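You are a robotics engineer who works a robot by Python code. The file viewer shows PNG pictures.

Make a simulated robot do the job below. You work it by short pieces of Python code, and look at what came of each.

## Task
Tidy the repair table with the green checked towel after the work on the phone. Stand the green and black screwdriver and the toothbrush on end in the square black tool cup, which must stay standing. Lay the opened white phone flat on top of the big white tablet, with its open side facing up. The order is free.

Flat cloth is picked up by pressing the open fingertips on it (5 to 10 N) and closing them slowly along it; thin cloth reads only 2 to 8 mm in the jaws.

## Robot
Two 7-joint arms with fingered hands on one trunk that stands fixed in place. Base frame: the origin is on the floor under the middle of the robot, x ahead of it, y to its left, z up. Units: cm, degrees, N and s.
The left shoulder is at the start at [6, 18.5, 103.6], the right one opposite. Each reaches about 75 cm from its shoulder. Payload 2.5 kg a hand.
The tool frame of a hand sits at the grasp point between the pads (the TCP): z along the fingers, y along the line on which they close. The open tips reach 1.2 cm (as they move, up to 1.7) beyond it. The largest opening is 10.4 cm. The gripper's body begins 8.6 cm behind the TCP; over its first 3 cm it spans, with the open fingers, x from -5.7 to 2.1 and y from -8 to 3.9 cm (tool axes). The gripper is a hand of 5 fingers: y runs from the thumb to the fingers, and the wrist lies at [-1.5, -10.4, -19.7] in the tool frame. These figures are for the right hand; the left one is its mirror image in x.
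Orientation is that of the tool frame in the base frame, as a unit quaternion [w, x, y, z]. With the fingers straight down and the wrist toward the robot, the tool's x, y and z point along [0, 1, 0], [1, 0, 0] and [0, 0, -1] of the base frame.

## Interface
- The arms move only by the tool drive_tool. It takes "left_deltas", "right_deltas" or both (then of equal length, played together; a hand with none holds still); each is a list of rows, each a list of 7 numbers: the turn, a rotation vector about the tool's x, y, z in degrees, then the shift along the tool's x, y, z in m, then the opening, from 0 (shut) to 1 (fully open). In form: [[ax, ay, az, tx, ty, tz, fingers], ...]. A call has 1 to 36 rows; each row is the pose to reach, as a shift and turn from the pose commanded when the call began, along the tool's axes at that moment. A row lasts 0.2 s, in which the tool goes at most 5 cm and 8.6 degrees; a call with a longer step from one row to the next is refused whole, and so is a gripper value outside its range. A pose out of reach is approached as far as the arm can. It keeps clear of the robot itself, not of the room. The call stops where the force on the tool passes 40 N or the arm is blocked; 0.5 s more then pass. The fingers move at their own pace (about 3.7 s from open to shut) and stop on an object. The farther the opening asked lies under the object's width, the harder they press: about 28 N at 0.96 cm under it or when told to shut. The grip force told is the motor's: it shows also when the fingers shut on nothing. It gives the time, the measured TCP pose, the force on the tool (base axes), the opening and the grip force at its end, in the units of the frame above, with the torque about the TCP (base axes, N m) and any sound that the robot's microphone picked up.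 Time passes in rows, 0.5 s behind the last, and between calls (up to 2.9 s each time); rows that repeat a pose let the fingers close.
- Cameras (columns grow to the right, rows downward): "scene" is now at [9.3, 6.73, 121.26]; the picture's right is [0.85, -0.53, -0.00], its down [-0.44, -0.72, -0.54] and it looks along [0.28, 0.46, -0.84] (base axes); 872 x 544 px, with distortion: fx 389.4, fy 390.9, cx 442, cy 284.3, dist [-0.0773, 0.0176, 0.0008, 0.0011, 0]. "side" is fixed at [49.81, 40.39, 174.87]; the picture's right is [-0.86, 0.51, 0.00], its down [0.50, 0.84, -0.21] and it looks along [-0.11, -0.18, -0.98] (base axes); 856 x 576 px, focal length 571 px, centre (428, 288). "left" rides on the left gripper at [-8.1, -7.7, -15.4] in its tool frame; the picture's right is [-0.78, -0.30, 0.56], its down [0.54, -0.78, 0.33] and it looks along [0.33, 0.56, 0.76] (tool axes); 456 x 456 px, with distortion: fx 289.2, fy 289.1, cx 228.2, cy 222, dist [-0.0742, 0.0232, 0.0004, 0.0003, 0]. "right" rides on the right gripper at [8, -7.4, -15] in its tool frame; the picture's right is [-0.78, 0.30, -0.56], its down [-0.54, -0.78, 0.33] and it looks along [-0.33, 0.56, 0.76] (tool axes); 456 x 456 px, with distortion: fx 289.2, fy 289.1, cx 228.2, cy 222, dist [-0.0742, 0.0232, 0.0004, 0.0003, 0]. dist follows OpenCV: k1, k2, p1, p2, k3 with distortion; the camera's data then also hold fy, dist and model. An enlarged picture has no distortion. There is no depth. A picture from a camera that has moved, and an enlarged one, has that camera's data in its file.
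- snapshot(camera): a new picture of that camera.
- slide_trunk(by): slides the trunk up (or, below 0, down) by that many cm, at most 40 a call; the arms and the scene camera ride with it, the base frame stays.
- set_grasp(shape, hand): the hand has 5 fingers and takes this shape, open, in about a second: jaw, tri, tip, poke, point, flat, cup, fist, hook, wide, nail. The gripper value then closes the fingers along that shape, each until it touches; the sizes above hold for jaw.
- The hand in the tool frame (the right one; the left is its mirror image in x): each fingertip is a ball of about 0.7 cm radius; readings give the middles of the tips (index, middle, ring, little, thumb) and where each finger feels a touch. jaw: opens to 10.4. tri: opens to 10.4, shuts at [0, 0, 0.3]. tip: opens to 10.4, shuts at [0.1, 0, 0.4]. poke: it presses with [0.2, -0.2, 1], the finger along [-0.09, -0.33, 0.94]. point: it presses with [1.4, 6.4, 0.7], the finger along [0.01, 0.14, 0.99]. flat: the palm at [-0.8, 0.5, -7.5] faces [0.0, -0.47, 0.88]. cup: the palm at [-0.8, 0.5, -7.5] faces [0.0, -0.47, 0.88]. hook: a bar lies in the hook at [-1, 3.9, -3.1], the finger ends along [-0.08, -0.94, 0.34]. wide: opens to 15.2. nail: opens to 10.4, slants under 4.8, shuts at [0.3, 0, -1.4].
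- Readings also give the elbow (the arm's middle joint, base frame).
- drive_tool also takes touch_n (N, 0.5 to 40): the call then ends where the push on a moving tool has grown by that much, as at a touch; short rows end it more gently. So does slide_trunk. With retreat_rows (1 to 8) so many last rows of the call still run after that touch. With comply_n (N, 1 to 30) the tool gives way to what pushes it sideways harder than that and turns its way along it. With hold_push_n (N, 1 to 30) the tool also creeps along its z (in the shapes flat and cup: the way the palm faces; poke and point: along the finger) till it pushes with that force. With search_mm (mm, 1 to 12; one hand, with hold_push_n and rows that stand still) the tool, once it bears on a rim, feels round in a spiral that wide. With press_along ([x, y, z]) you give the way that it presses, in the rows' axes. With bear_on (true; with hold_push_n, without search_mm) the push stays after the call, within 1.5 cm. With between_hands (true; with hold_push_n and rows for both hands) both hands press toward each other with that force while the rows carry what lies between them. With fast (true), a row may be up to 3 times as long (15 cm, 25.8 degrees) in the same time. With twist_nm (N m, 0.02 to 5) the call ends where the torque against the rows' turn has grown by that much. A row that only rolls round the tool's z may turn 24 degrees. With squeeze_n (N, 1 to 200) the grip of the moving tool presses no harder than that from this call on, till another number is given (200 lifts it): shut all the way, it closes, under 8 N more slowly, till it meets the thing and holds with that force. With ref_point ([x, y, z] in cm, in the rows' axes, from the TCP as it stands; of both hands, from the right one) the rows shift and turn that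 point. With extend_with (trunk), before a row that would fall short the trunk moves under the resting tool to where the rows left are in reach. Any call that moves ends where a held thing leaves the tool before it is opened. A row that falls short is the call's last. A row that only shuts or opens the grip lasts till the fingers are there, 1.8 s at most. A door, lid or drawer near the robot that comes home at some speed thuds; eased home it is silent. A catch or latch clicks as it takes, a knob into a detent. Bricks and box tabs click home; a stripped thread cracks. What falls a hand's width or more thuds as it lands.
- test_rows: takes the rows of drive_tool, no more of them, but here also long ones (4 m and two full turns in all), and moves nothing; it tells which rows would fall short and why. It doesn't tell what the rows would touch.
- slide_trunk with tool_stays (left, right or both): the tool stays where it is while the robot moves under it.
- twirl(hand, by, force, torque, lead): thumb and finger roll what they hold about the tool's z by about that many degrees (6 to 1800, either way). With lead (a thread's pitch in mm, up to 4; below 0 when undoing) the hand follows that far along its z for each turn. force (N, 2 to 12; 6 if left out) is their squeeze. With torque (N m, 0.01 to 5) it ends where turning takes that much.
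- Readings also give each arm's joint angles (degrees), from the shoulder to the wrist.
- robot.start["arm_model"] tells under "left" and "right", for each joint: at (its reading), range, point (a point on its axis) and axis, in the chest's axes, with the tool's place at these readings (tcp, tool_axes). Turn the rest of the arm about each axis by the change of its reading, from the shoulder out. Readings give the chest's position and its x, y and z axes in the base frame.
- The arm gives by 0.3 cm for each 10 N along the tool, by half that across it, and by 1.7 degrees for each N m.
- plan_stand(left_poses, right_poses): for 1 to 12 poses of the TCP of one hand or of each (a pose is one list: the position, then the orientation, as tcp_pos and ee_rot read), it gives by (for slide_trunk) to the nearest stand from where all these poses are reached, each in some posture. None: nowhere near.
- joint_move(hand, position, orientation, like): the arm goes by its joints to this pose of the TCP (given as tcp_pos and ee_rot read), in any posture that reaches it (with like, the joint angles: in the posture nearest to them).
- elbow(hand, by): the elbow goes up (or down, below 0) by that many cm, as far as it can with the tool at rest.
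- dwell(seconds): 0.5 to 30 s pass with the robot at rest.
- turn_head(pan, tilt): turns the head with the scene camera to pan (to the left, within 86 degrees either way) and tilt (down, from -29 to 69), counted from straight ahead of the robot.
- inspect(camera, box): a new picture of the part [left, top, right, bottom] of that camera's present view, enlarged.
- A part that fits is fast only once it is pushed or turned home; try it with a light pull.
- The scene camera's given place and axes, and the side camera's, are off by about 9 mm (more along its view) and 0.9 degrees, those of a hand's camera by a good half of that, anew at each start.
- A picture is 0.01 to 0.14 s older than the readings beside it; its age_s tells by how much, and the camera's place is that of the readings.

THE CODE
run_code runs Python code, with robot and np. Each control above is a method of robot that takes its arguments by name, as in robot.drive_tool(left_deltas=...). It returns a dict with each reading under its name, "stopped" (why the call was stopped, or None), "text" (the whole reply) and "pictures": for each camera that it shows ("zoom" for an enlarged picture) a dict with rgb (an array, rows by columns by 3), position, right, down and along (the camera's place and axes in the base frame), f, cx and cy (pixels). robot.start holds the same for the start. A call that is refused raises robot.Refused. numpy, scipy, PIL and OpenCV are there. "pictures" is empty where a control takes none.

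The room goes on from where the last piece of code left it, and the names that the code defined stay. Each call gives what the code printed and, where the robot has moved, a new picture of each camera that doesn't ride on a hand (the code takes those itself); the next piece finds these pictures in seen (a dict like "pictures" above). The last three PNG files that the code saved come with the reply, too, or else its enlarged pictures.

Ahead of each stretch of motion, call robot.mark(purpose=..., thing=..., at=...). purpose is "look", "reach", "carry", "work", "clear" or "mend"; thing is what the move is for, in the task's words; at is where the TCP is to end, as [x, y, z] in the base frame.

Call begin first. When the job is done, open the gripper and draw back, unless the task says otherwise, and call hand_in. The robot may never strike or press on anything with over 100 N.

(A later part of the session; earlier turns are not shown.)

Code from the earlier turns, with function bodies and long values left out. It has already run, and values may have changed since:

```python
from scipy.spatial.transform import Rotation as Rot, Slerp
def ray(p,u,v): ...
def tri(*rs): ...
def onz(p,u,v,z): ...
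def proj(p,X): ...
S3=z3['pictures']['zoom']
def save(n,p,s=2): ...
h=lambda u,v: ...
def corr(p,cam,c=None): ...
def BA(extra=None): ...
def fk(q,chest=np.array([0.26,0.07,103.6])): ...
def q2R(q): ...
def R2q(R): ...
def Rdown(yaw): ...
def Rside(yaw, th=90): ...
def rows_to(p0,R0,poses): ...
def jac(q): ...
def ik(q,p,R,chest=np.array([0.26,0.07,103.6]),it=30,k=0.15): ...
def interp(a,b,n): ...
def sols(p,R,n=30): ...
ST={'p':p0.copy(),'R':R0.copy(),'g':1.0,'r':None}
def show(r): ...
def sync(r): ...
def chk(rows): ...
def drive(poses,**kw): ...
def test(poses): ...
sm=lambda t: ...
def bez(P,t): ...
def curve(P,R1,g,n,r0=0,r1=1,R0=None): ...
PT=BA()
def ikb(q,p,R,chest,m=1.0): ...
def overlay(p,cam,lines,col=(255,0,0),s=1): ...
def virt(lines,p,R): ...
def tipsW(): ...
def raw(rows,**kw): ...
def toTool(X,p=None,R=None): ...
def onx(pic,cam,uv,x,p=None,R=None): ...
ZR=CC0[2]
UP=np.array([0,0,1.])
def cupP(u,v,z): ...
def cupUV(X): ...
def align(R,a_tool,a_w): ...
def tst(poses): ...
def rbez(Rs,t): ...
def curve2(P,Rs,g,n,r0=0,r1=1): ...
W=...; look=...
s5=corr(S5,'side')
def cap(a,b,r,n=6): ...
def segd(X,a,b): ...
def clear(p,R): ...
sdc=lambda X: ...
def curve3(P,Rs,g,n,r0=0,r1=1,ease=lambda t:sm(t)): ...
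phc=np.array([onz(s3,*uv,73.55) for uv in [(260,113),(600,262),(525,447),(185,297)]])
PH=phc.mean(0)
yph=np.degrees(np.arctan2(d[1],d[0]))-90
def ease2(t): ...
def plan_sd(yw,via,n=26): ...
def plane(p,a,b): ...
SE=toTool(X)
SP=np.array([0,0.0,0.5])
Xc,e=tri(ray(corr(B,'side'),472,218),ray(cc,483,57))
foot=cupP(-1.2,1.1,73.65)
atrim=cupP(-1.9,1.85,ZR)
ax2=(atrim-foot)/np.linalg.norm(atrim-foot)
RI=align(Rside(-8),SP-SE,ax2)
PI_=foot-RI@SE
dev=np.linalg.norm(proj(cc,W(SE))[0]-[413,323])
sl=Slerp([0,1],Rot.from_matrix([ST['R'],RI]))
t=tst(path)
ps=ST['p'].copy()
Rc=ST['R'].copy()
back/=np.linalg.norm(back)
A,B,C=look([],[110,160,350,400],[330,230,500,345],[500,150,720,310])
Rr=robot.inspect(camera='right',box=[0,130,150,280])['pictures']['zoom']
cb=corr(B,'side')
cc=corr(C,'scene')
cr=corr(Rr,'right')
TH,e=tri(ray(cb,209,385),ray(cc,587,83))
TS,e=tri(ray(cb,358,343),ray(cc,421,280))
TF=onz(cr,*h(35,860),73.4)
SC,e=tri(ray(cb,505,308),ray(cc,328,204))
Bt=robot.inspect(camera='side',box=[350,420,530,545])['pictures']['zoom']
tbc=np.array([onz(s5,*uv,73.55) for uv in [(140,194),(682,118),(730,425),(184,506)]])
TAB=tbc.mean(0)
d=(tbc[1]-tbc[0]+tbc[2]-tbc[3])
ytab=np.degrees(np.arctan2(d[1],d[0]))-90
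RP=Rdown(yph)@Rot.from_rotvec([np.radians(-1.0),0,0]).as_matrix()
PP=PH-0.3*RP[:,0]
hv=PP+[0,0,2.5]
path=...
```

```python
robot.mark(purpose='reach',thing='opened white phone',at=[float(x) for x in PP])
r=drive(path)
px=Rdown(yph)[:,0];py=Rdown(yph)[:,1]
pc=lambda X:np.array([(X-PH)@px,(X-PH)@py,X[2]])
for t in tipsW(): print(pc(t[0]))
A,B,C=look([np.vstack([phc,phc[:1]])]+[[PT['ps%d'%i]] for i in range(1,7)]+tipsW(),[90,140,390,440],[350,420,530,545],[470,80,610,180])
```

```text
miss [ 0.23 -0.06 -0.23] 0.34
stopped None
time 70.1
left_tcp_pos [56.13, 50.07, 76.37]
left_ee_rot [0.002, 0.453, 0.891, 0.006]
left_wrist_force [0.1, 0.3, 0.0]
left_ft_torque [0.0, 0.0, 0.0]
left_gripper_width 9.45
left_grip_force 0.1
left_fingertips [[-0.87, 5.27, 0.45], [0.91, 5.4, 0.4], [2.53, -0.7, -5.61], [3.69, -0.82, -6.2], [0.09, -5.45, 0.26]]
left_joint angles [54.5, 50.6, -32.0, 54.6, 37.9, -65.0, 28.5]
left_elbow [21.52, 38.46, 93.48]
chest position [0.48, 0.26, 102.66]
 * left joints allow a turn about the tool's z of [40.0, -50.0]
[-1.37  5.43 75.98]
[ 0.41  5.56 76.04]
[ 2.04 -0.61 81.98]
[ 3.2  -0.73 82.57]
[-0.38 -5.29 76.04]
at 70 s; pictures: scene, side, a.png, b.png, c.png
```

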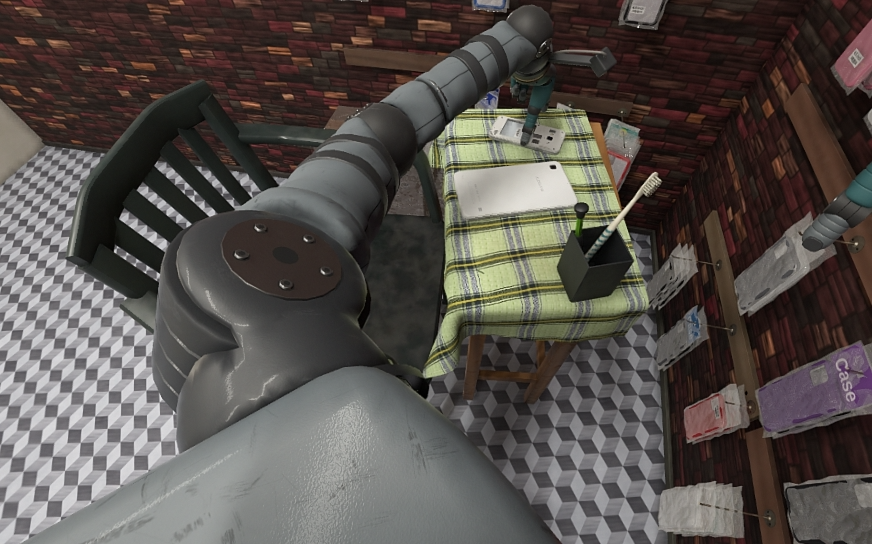

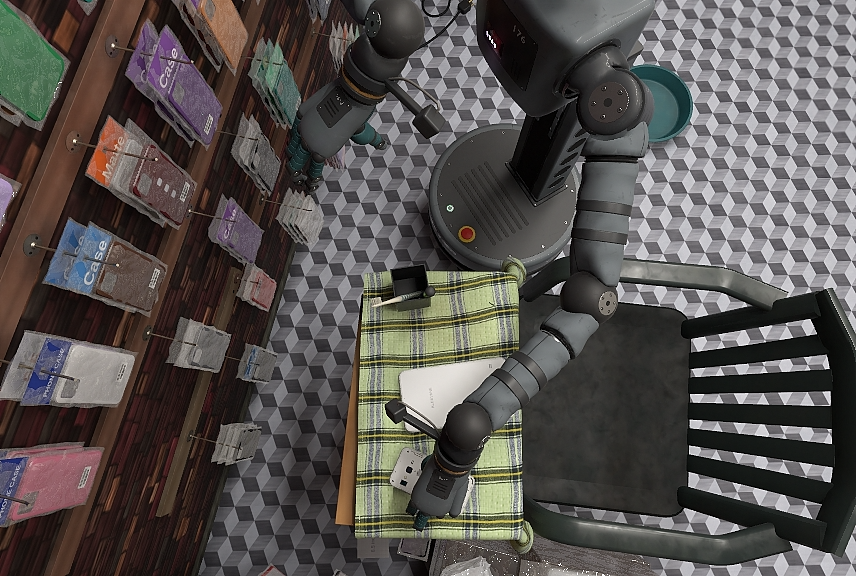

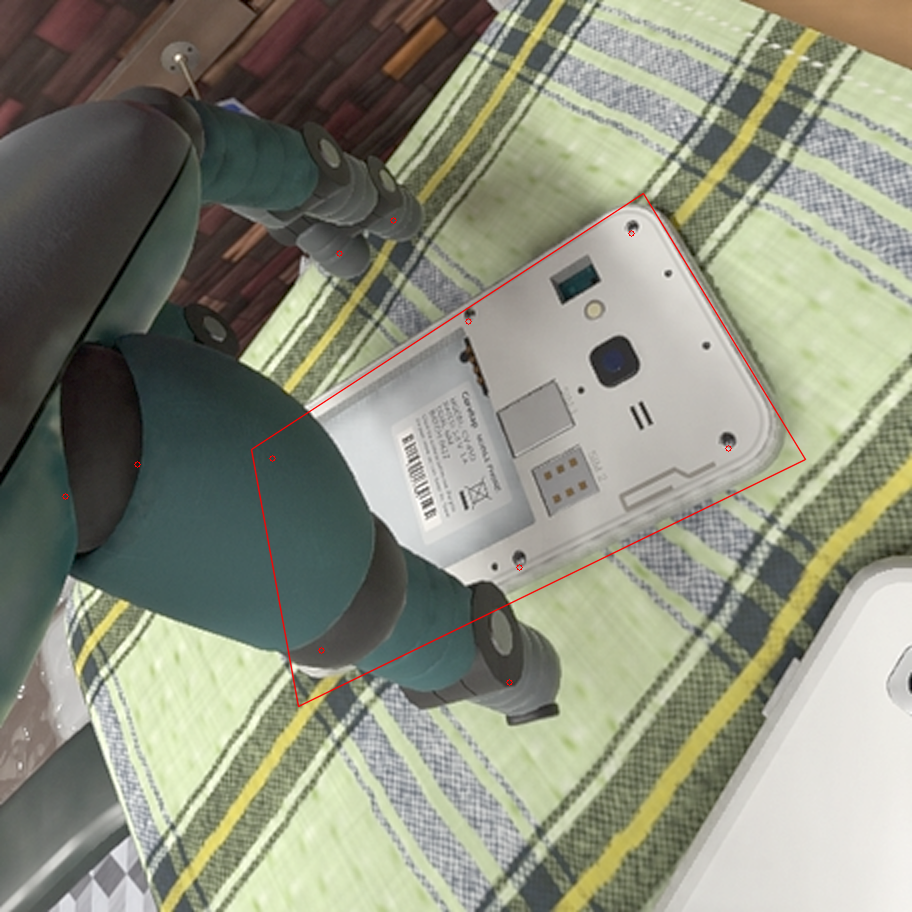

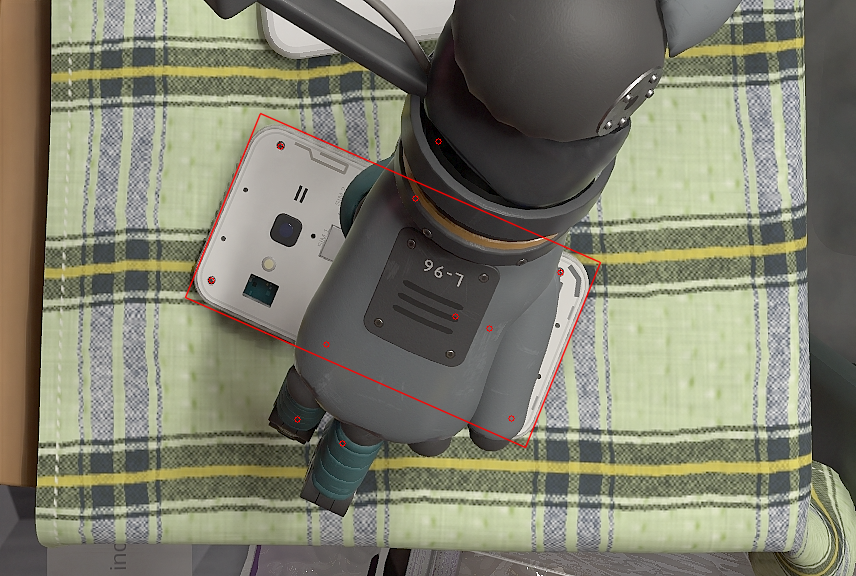

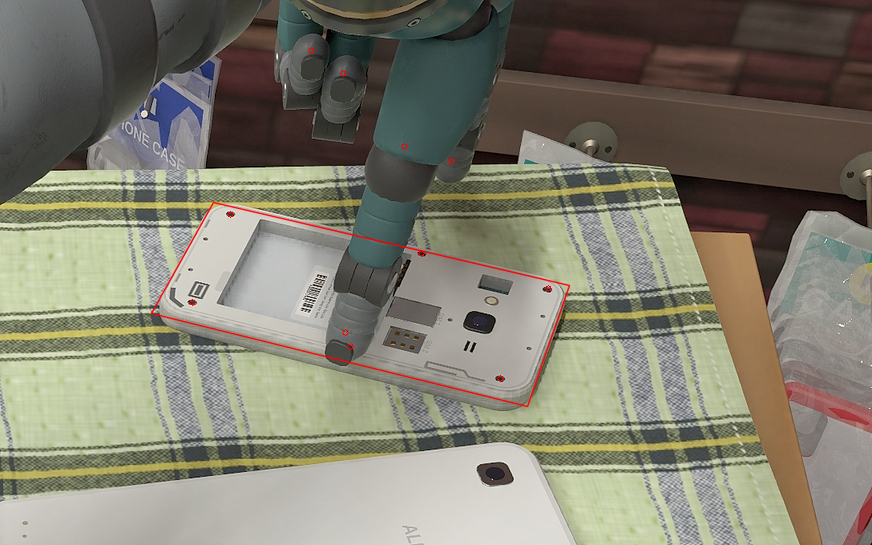

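```python
ps=ST['p'].copy();Rc=ST['R'].copy()
path=[(ps-b*UP+min(b,1)*(0.2*px+0.03*py),Rc,.77) for b in (0.4,0.9,1.4,1.8,2.05,2.25,2.45,2.65,2.85)]
r=drive(path,touch_n=3)
for t in tipsW(): print(pc(t[0]))
A,B,C=look(tipsW(),[120,160,340,380],[350,420,530,545],[480,95,590,165])
```

```text
miss [ 0.01 -0.12  0.74] 0.19
stopped stopped in row 9 (left hand): the force on the tool changed by as much as was asked; the commanded pose now lies on the row's line, as far along as the tool got
time 72.4
left_tcp_pos [56.05, 50.13, 74.26]
left_ee_rot [0.001, 0.454, 0.891, 0.005]
left_wrist_force [0.1, -0.2, 1.4]
left_ft_torque [-0.02, 0.01, -0.04]
left_gripper_width 8.01
left_grip_force 0.1
left_fingertips [[-0.93, 4.76, 0.4], [0.9, 4.7, 0.34], [2.49, -0.73, -5.48], [3.57, -0.76, -6.1], [-0.03, -4.84, 0.34]]
left_joint angles [52.3, 49.7, -31.8, 52.7, 37.6, -61.5, 28.6]
left_elbow [21.49, 38.48, 92.54]
chest position [0.45, 0.25, 102.65]
 * left joints allow a turn about the tool's z of [30.0, -40.0]
 * stopped in row 9 (left hand) the force on the tool changed by as much as was asked; the commanded pose now lies on the row's line, as far along as the tool got
[-1.34  4.88 73.9 ]
[ 0.49  4.83 73.97]
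[ 2.09 -0.65 79.74]
[ 3.17 -0.68 80.36]
[-0.39 -4.71 73.87]
at 72 s; pictures: scene, side, a.png, b.png, c.png
```

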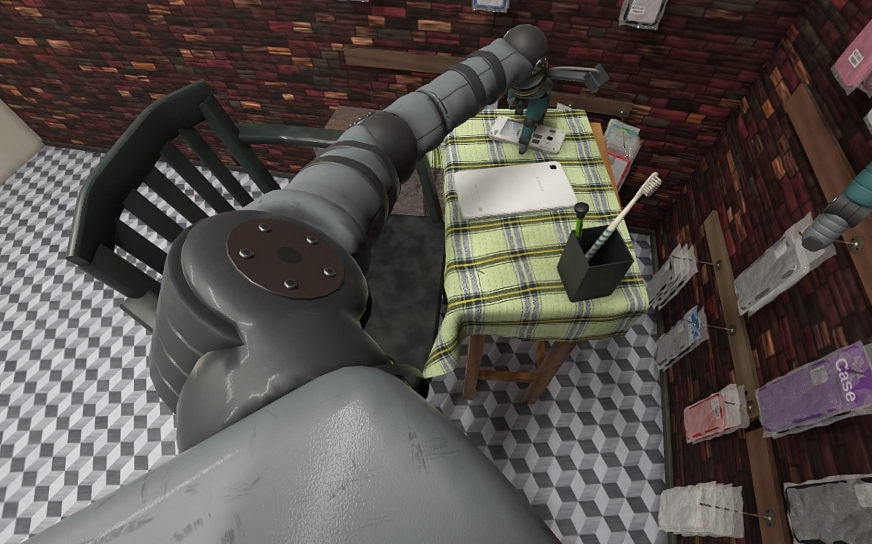

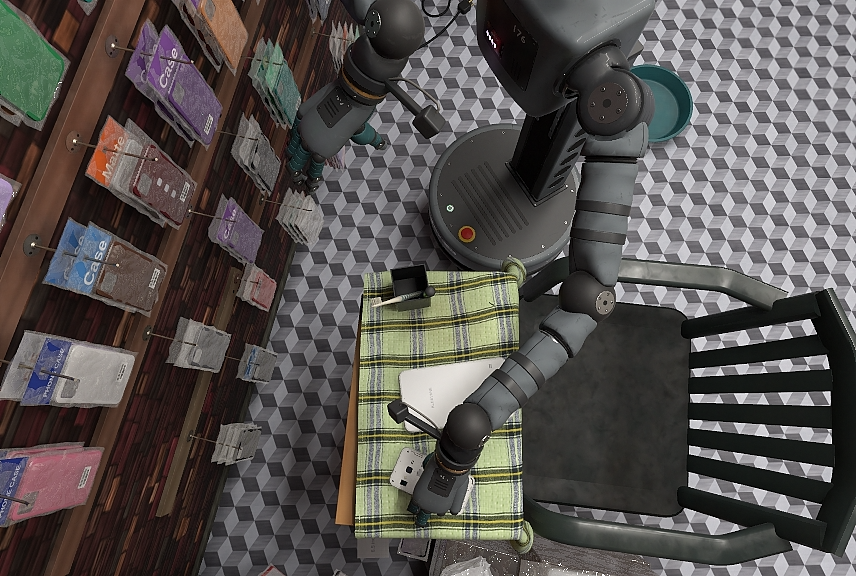

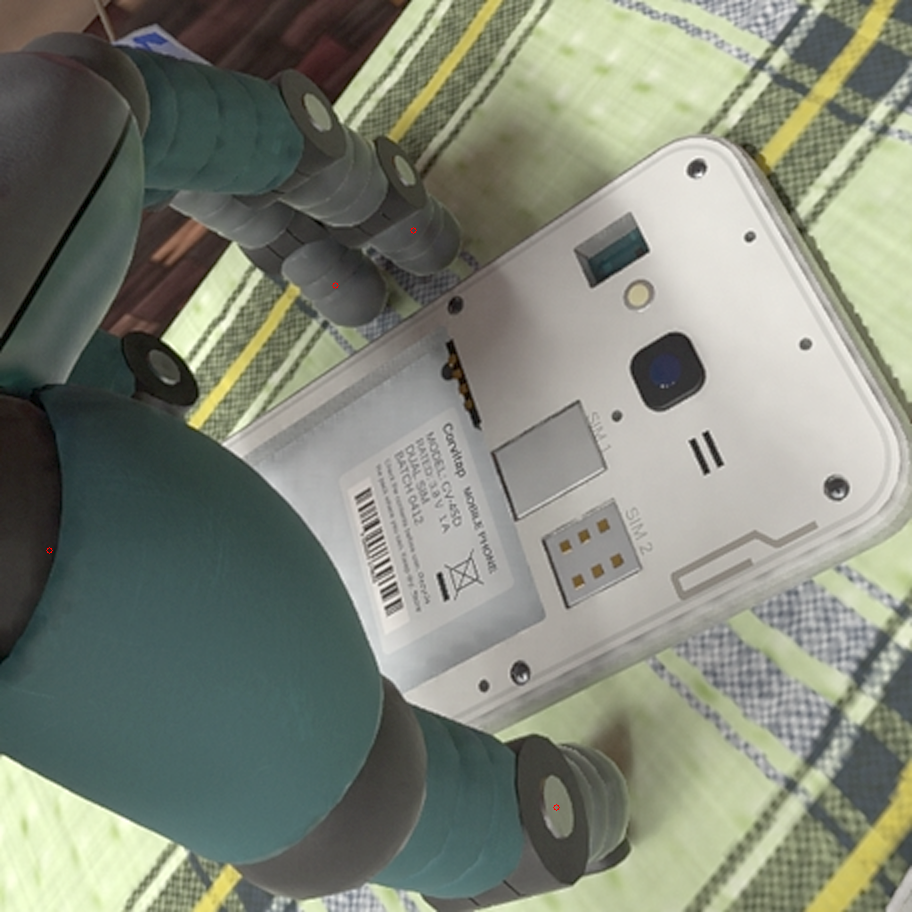

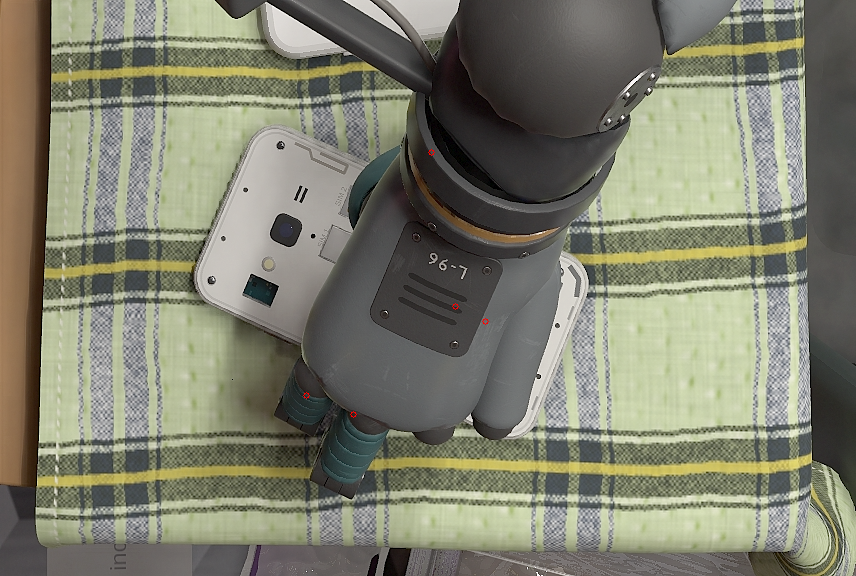

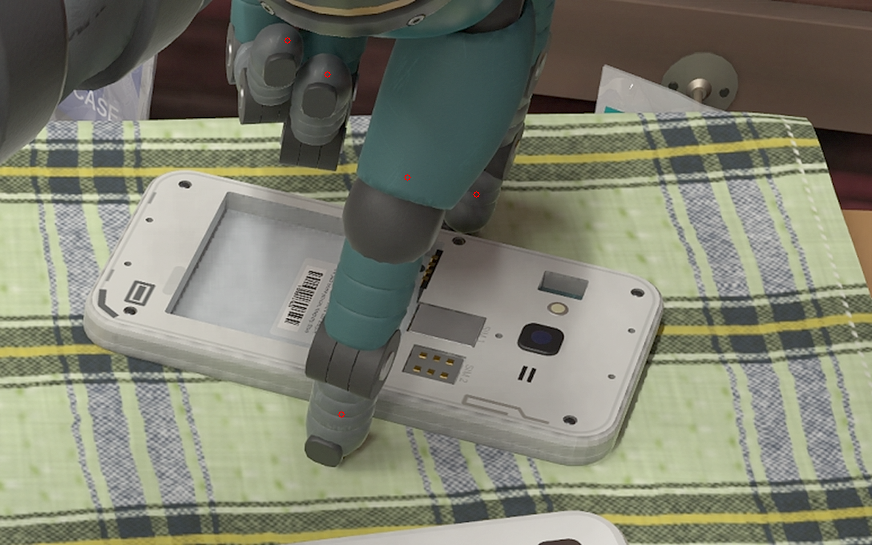

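```python
ps=ST['p'].copy();Rc=ST['R'].copy()
path=[(ps-b*UP,Rc,g) for b,g in [(0.2,.77),(0.33,.77)]+[(0.36,.45)]*6]
r=drive(path,squeeze_n=10)
for t in tipsW(): print(pc(t[0]))
A,B,C=look(tipsW(),[120,160,340,380],[350,420,530,545],[480,95,590,165])
```

```text
miss [ 0.04 -0.05  0.37] 0.11
stopped None
time 75.0
left_tcp_pos [56.09, 50.08, 74.27]
left_ee_rot [0.002, 0.454, 0.891, 0.005]
left_wrist_force [-0.6, -1.1, 5.3]
left_ft_torque [-0.01, 0.1, 0.0]
left_gripper_width 6.41
left_grip_force 9.4
left_fingertips [[-0.86, 3.81, 0.33], [0.82, 3.75, 0.41], [2.56, -0.64, -6.45], [3.72, -0.51, -7.03], [0.02, -4.13, 0.31]]
left_joint angles [52.5, 49.4, -31.8, 52.1, 37.6, -61.3, 28.3]
left_elbow [21.63, 38.51, 92.9]
chest position [0.37, 0.11, 102.57]
 * left_mean force [-1.02, -0.64, 5.13]
 * left_touch [[-0.95, 3.27, 0.39], [0.91, 3.3, 0.45], None, None, [0.03, -3.59, 0.31]]
 * right_mean force [-0.02, -0.04, 0.02]
 * left joints allow a turn about the tool's z of [30.0, -40.0]
[-1.33  3.94 73.98]
[ 0.35  3.89 73.9 ]
[ 2.11 -0.57 80.72]
[ 3.27 -0.44 81.3 ]
[-0.41 -4.   73.92]
at 75 s; pictures: scene, side, a.png, b.png, c.png
```

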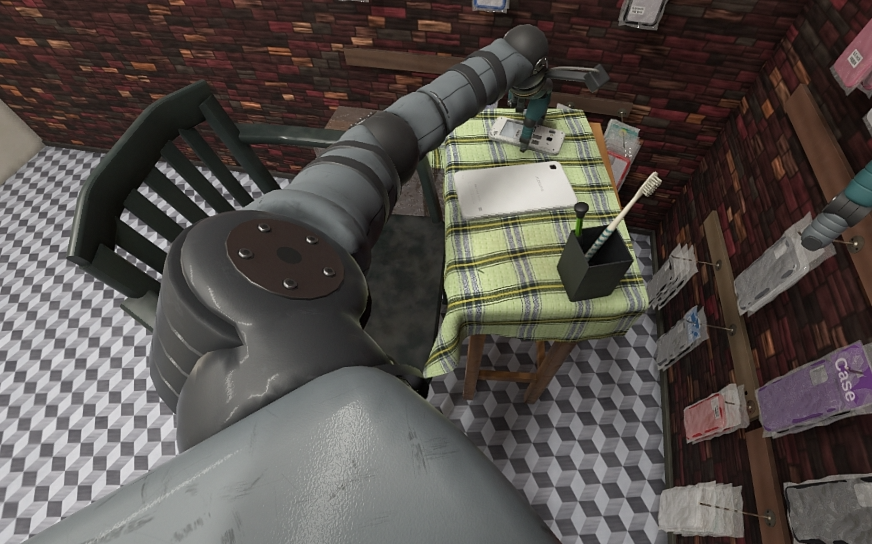

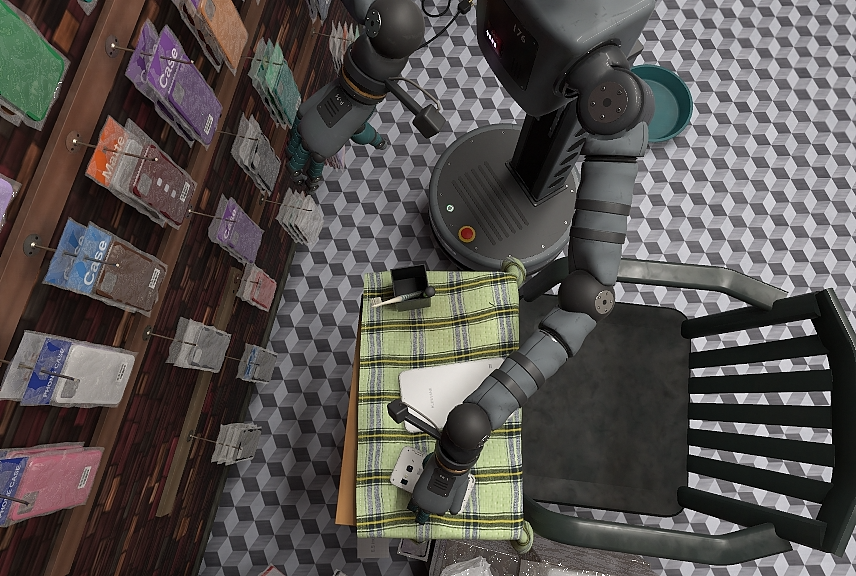

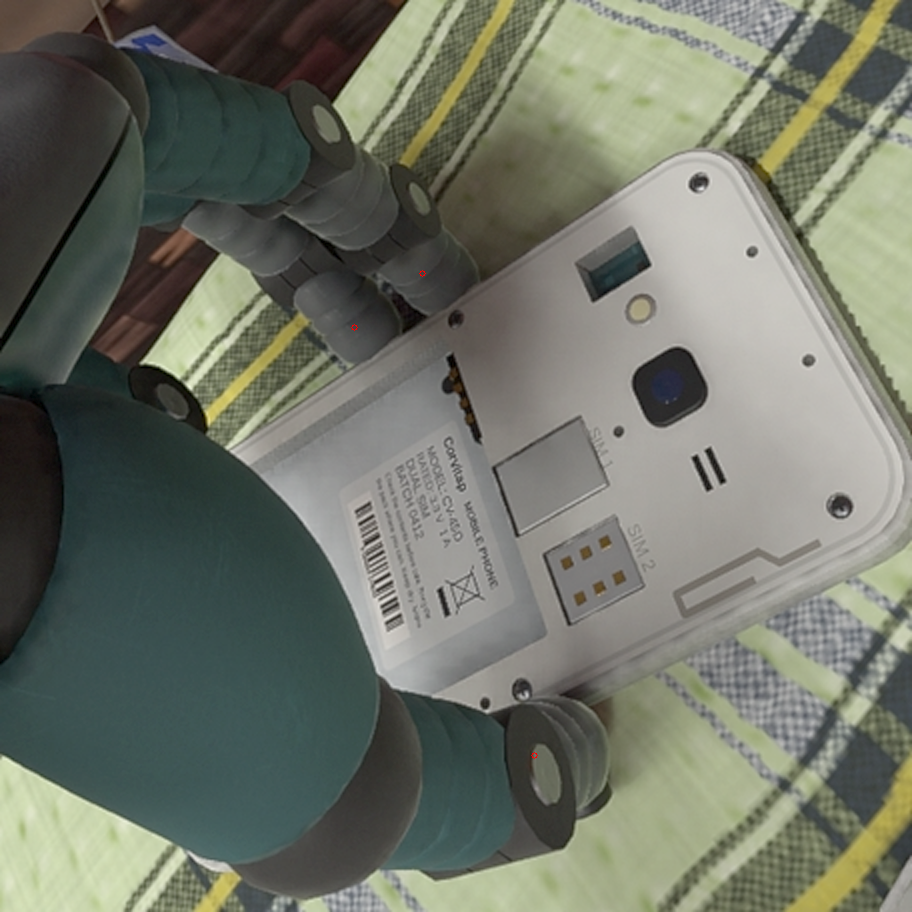

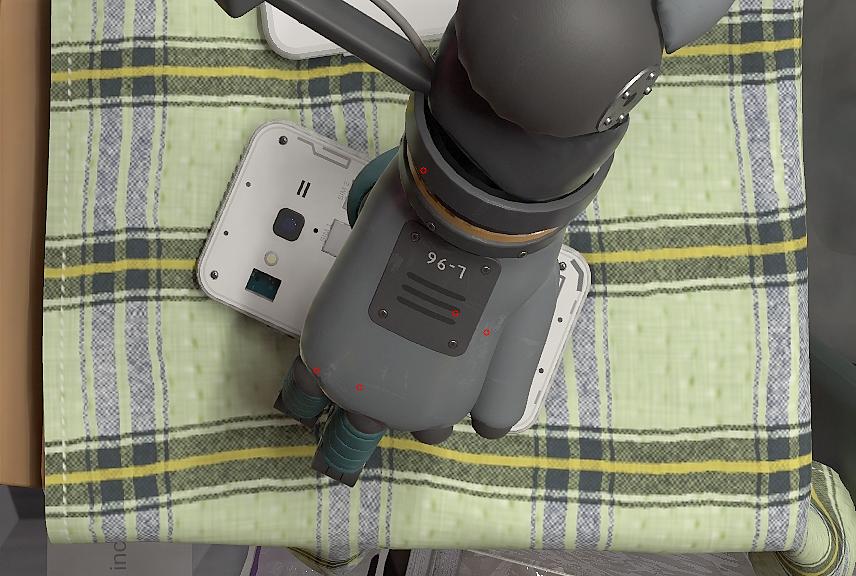

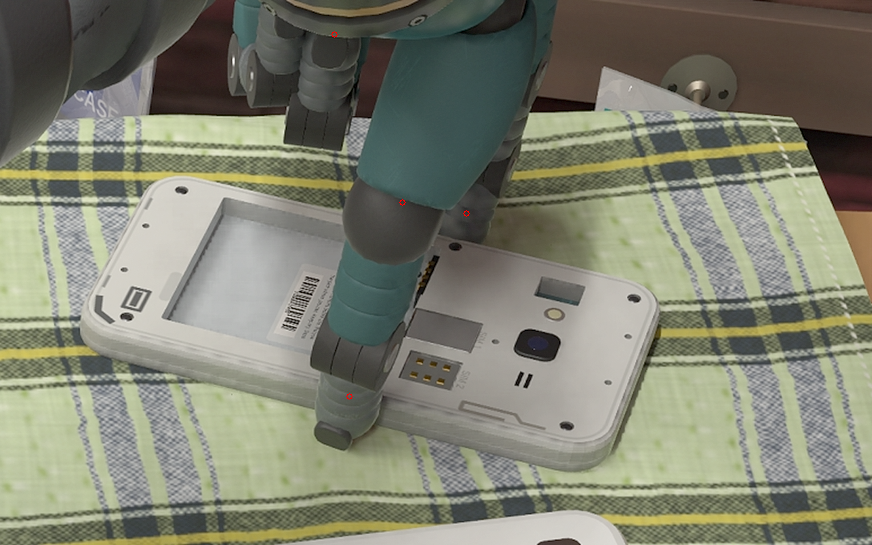

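```python
tx=Rdown(ytab)[:,0]
TP=TAB+0.4*tx
pm=ST['p'].copy();ST['p']=np.array(path[-1][0]);ST['R']=path[-1][1];ZG=pm[2]
robot.mark(purpose='carry',thing='opened white phone',at=[float(TP[0]),float(TP[1]),75.3])
path=[(pm+b*UP,Rc,.45) for b in (-0.1,0.25,0.7,1.3,1.9)]
r=drive(path)
A,B,C=look([],[120,160,340,380],[350,420,530,545],[480,90,590,160])
```

```text
miss [-0.1   0.09  0.02] 0.22
stopped None
time 76.7
left_tcp_pos [55.99, 50.17, 76.19]
left_ee_rot [0.002, 0.453, 0.892, 0.006]
left_wrist_force [0.8, 0.1, -1.2]
left_ft_torque [-0.01, -0.04, 0.01]
left_gripper_width 6.4
left_grip_force 10.3
left_fingertips [[-0.86, 3.81, 0.33], [0.82, 3.75, 0.41], [2.51, -0.52, -6.54], [3.72, -0.52, -7.08], [0.07, -4.09, 0.4]]
left_joint angles [53.7, 50.7, -31.3, 54.6, 37.9, -64.5, 28.3]
left_elbow [21.57, 38.72, 93.45]
chest position [0.46, 0.17, 102.42]
 * left_touch [[-0.88, 3.26, 0.35], [0.85, 3.32, 0.47], None, None, [0.05, -3.58, 0.32]]
 * left joints allow a turn about the tool's z of [40.0, -50.0]
at 77 s; pictures: scene, side, a.png, b.png, c.png
```

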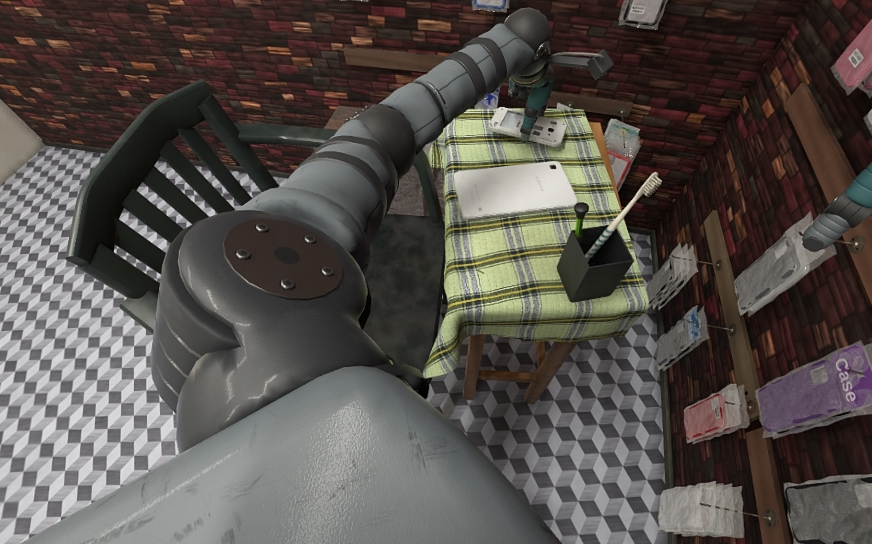

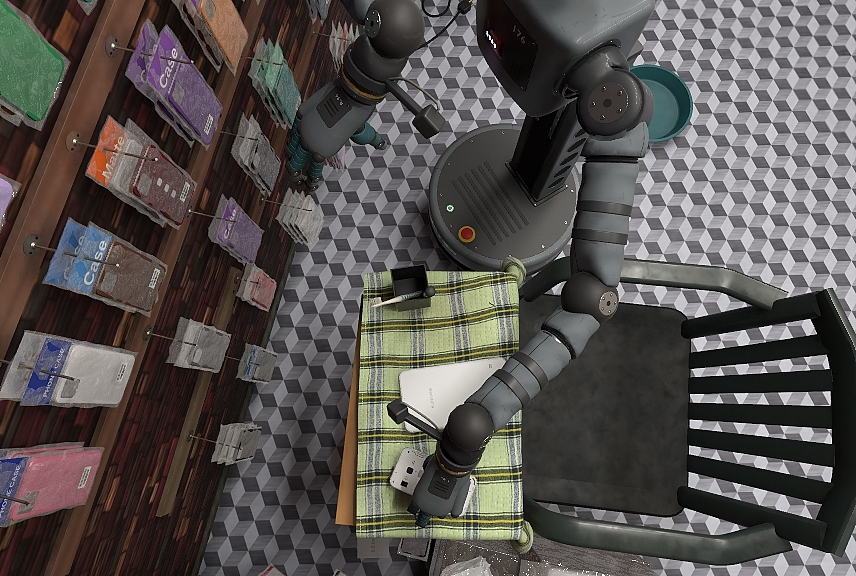

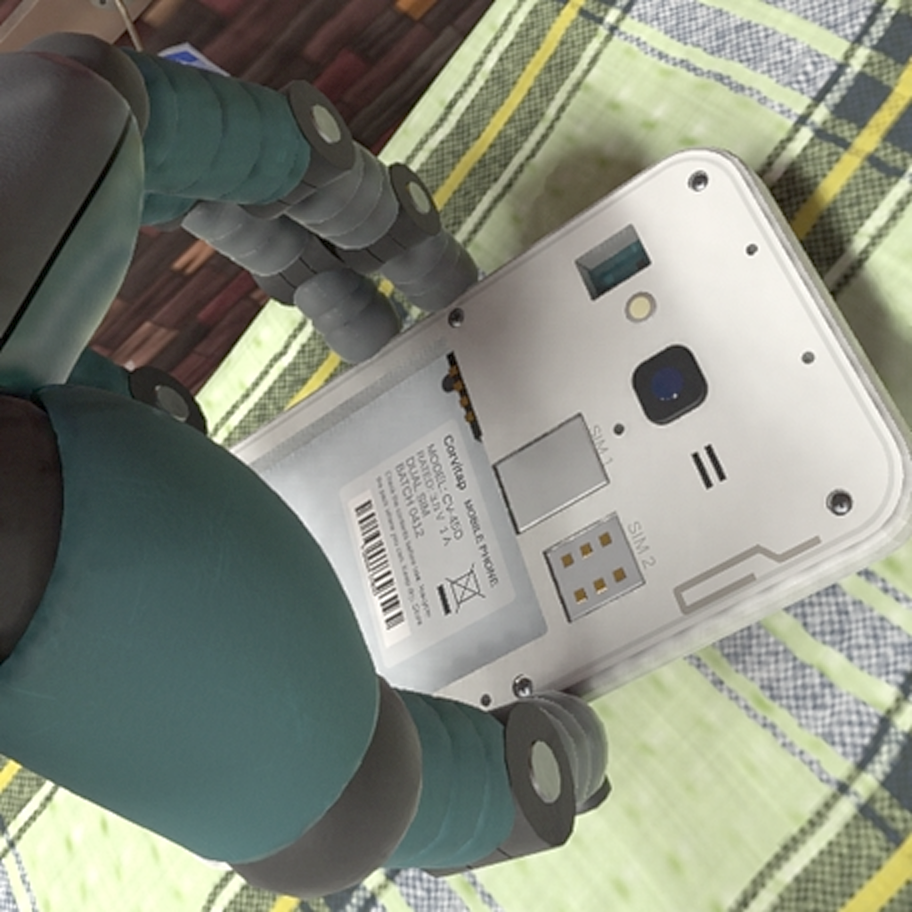

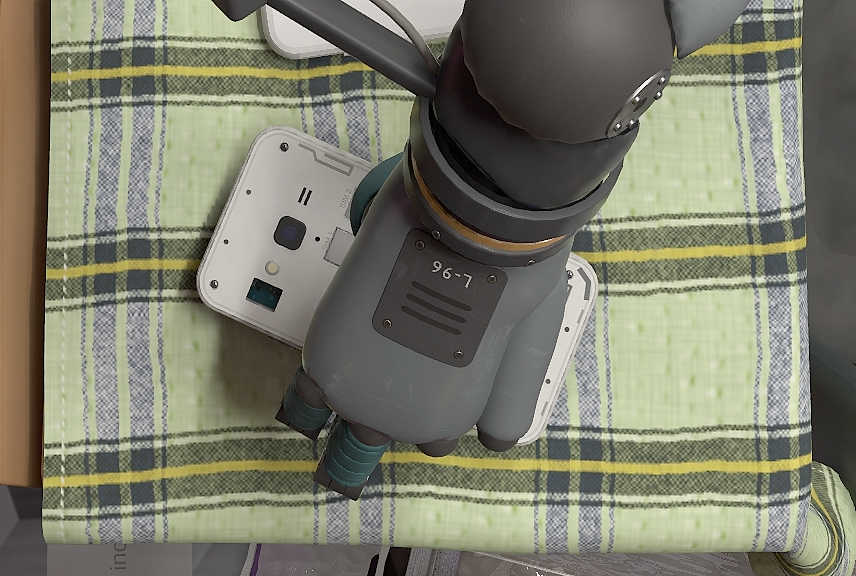

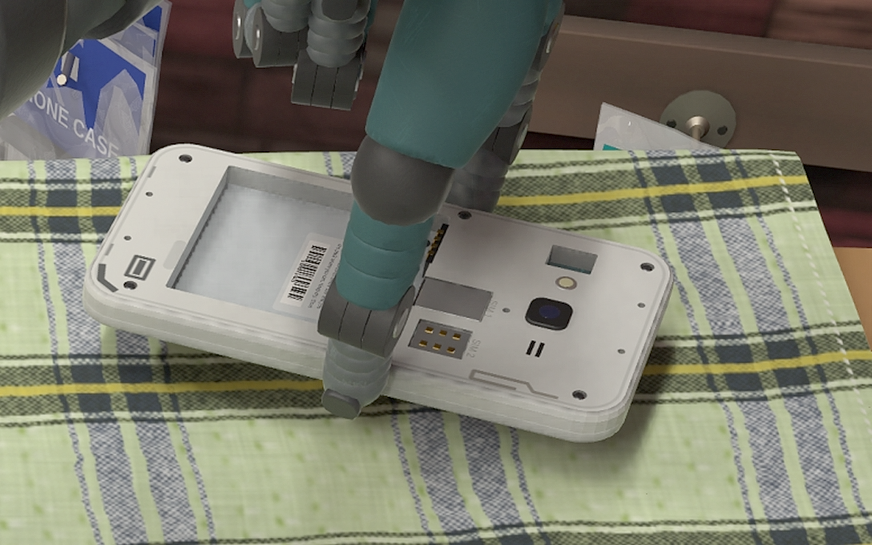

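```python
RT=Rot.from_rotvec([0,0,np.radians(ytab-yph)]).as_matrix()@Rc
PTb=TP-RT@[0.45,-0.17,0];PTb[2]=75.25
ps=ST['p'].copy();hv=PTb+[0,0,0.9]
path=curve3([ps,ps+[-1.5,-1.3,2.5],hv+[1,1,2.8],hv],[ST['R'],RT],.45,14,r0=0.05,r1=0.92)
down=[(PTb+[0,0,z],RT,.45) for z in (0.6,0.4,0.25,0.1,-0.05,-0.2,-0.35,-0.5,-0.65)]
t=tst(path+down);print(t,chk(rows_to(ST['p'],ST['R'],path)),clear(PTb,RT),min(clear(p,R)[0][1] for p,R,g in path))
if t.startswith('every') and min(clear(p,R)[0][1] for p,R,g in path+down)>2:
    r=drive(path)
    if r['stopped'] is None: r=drive(down,touch_n=3)
    A,B,C=look([],[90,140,390,440],[370,335,540,445],[440,135,610,245])
```

```text
every row is in reach (14, np.float64(3.75), np.float64(2.09)) [('cam', 4.8), ('wrist', 9.8), ('fingers', 0.1)] 5.3
miss [-0.12  0.03 -0.26] 0.34
stopped None
time 80.2
left_tcp_pos [44.67, 40.39, 75.89]
left_ee_rot [0.0, 0.204, 0.979, 0.004]
left_wrist_force [0.4, 0.7, -1.0]
left_ft_torque [0.0, -0.01, 0.04]
left_gripper_width 6.4
left_grip_force 10.0
left_fingertips [[-0.86, 3.81, 0.33], [0.82, 3.75, 0.41], [2.51, -0.52, -6.54], [3.72, -0.52, -7.08], [0.07, -4.09, 0.4]]
left_joint angles [32.5, 57.2, -28.0, 103.3, 26.1, -103.2, 84.0]
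left_elbow [16.12, 40.76, 90.7]
chest position [0.41, 0.13, 102.42]
 * left_touch [[-0.86, 3.24, 0.42], [0.89, 3.31, 0.35], None, None, [0.0, -3.57, 0.29]]
 * left joints allow a turn about the tool's z of [160.0, -100.0]
miss [ 0.16 -0.11  0.55] 0.27
stopped stopped in row 9 (left hand): the force on the tool changed by as much as was asked; the commanded pose now lies on the row's line, as far along as the tool got
time 82.4
left_tcp_pos [44.95, 40.25, 75.15]
left_ee_rot [0.0, 0.199, 0.98, 0.005]
left_wrist_force [0.2, 0.4, -0.3]
left_ft_torque [-0.01, -0.02, -0.03]
left_gripper_width 6.39
left_grip_force 10.1
left_fingertips [[-0.86, 3.81, 0.33], [0.82, 3.75, 0.41], [2.51, -0.52, -6.54], [3.72, -0.52, -7.08], [0.07, -4.09, 0.4]]
left_joint angles [33.0, 56.8, -29.9, 102.0, 25.8, -102.1, 85.3]
left_elbow [15.92, 40.71, 90.67]
chest position [0.37, 0.23, 102.54]
 * left_touch [[-0.91, 3.35, 0.34], [0.94, 3.34, 0.56], None, None, [0.01, -3.65, 0.32]]
 * left joints allow a turn about the tool's z of [160.0, -100.0]
 * stopped in row 9 (left hand) the force on the tool changed by as much as was asked; the commanded pose now lies on the row's line, as far along as the tool got
at 82 s; pictures: scene, side, a.png, b.png, c.png
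```

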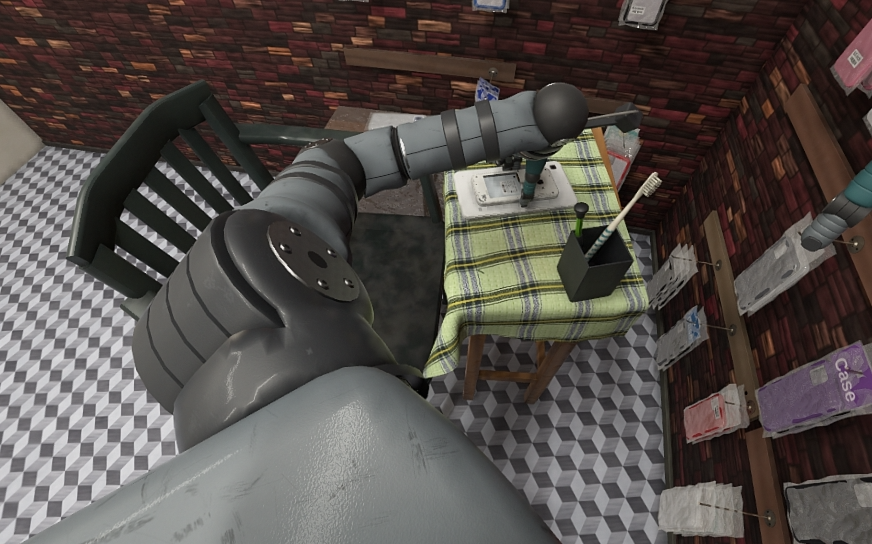

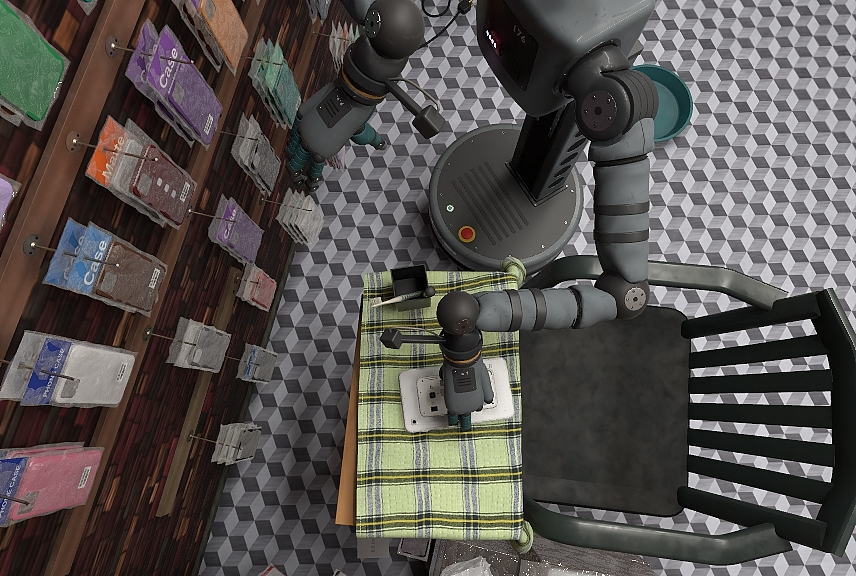

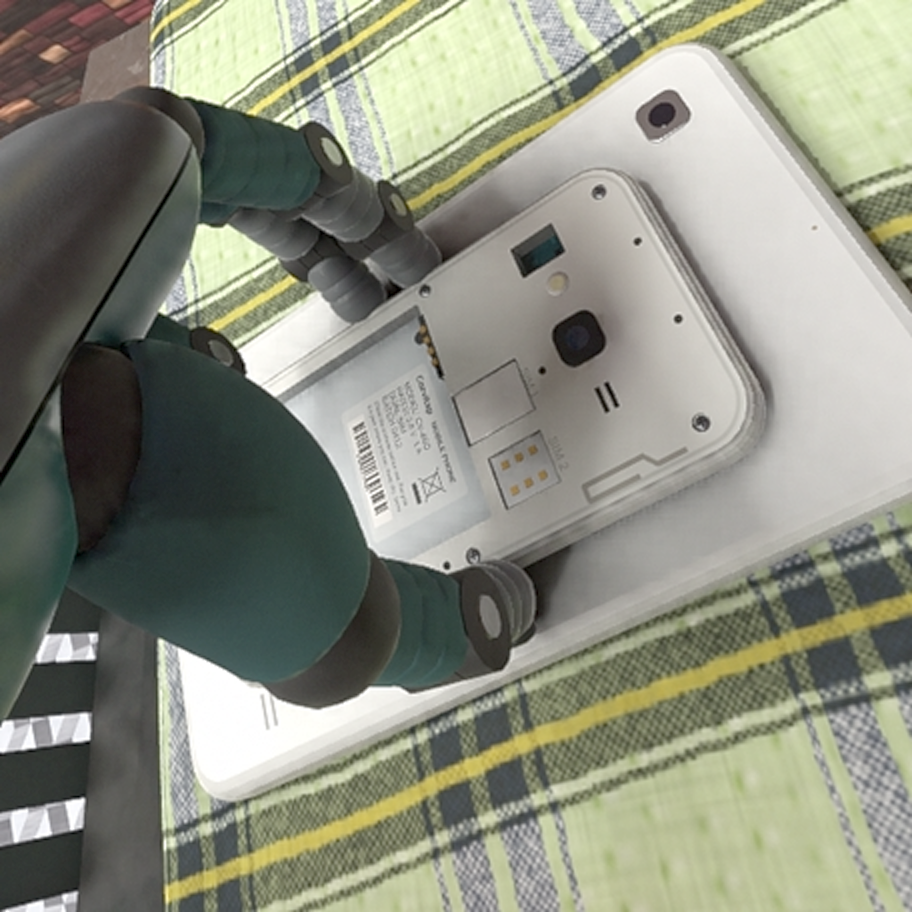

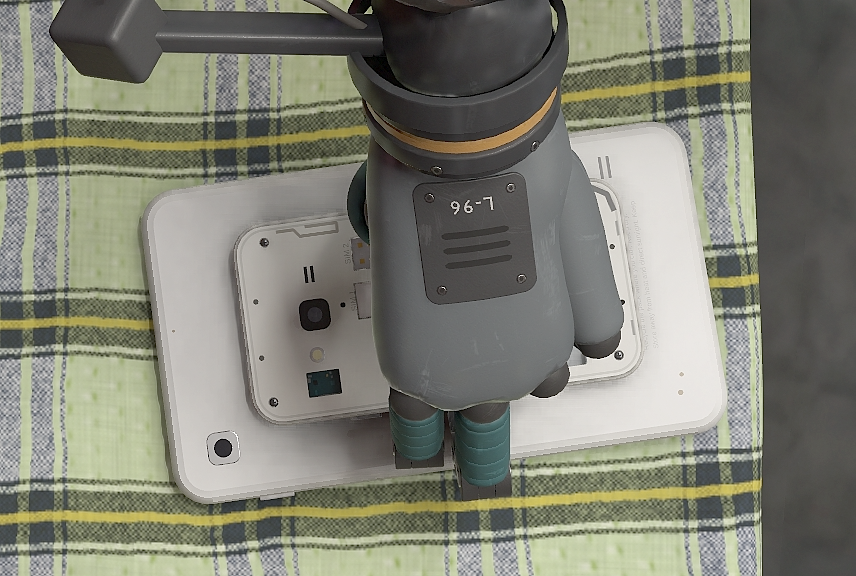

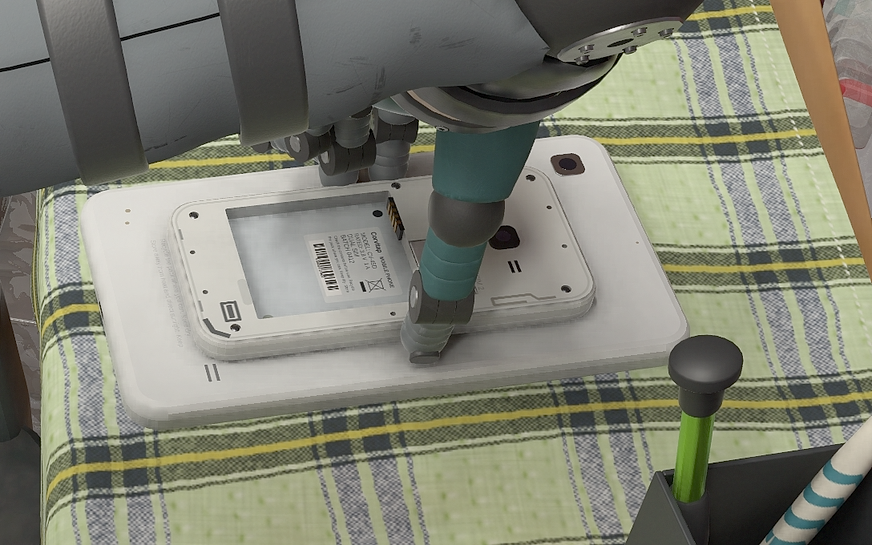

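```python
ps=ST['p'].copy();Rc=ST['R'].copy();pe=np.array([36,42,93.])
path=[(ps+0.06*UP,Rc,.8)]*6+curve3([ps+0.06*UP,ps+[0,0,9],pe],[Rc,Rdown(45)],lambda t:min(1,0.8+0.4*t),12,r0=0.2,r1=1)
t=tst(path);print(t,chk(rows_to(ST['p'],ST['R'],path)));cm=min(clear(p,R)[0][1] for p,R,g in path);print(cm)
if t.startswith('every') and cm>2:
    robot.mark(purpose='clear',thing='opened white phone',at=[float(x) for x in pe])
    r=drive(path)
    A,B,C=look([],[156,100,456,400],[330,250,560,450],[440,140,690,320])
```

```text
every row is in reach (18, np.float64(3.42), np.float64(2.54))
4.7
miss [-0.13 -0.21  0.27] 0.33
stopped None
time 87.2
left_tcp_pos [35.87, 41.79, 93.27]
left_ee_rot [0.002, 0.382, 0.924, -0.002]
left_wrist_force [0.1, 0.0, -0.2]
left_ft_torque [0.03, -0.04, 0.0]
left_gripper_width 9.71
left_grip_force 0.1
left_fingertips [[-0.84, 5.77, 0.38], [0.85, 5.88, 0.33], [2.54, -0.62, -5.63], [3.7, -0.8, -6.2], [-0.03, -5.92, 0.2]]
left_joint angles [37.6, 104.3, -20.0, 121.8, 74.7, -86.3, 69.9]
left_elbow [3.91, 44.77, 108.24]
chest position [0.28, 0.29, 102.54]
 * left joints allow a turn about the tool's z of [120.0, -10.0]
at 87 s; pictures: scene, side, a.png, b.png, c.png
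```

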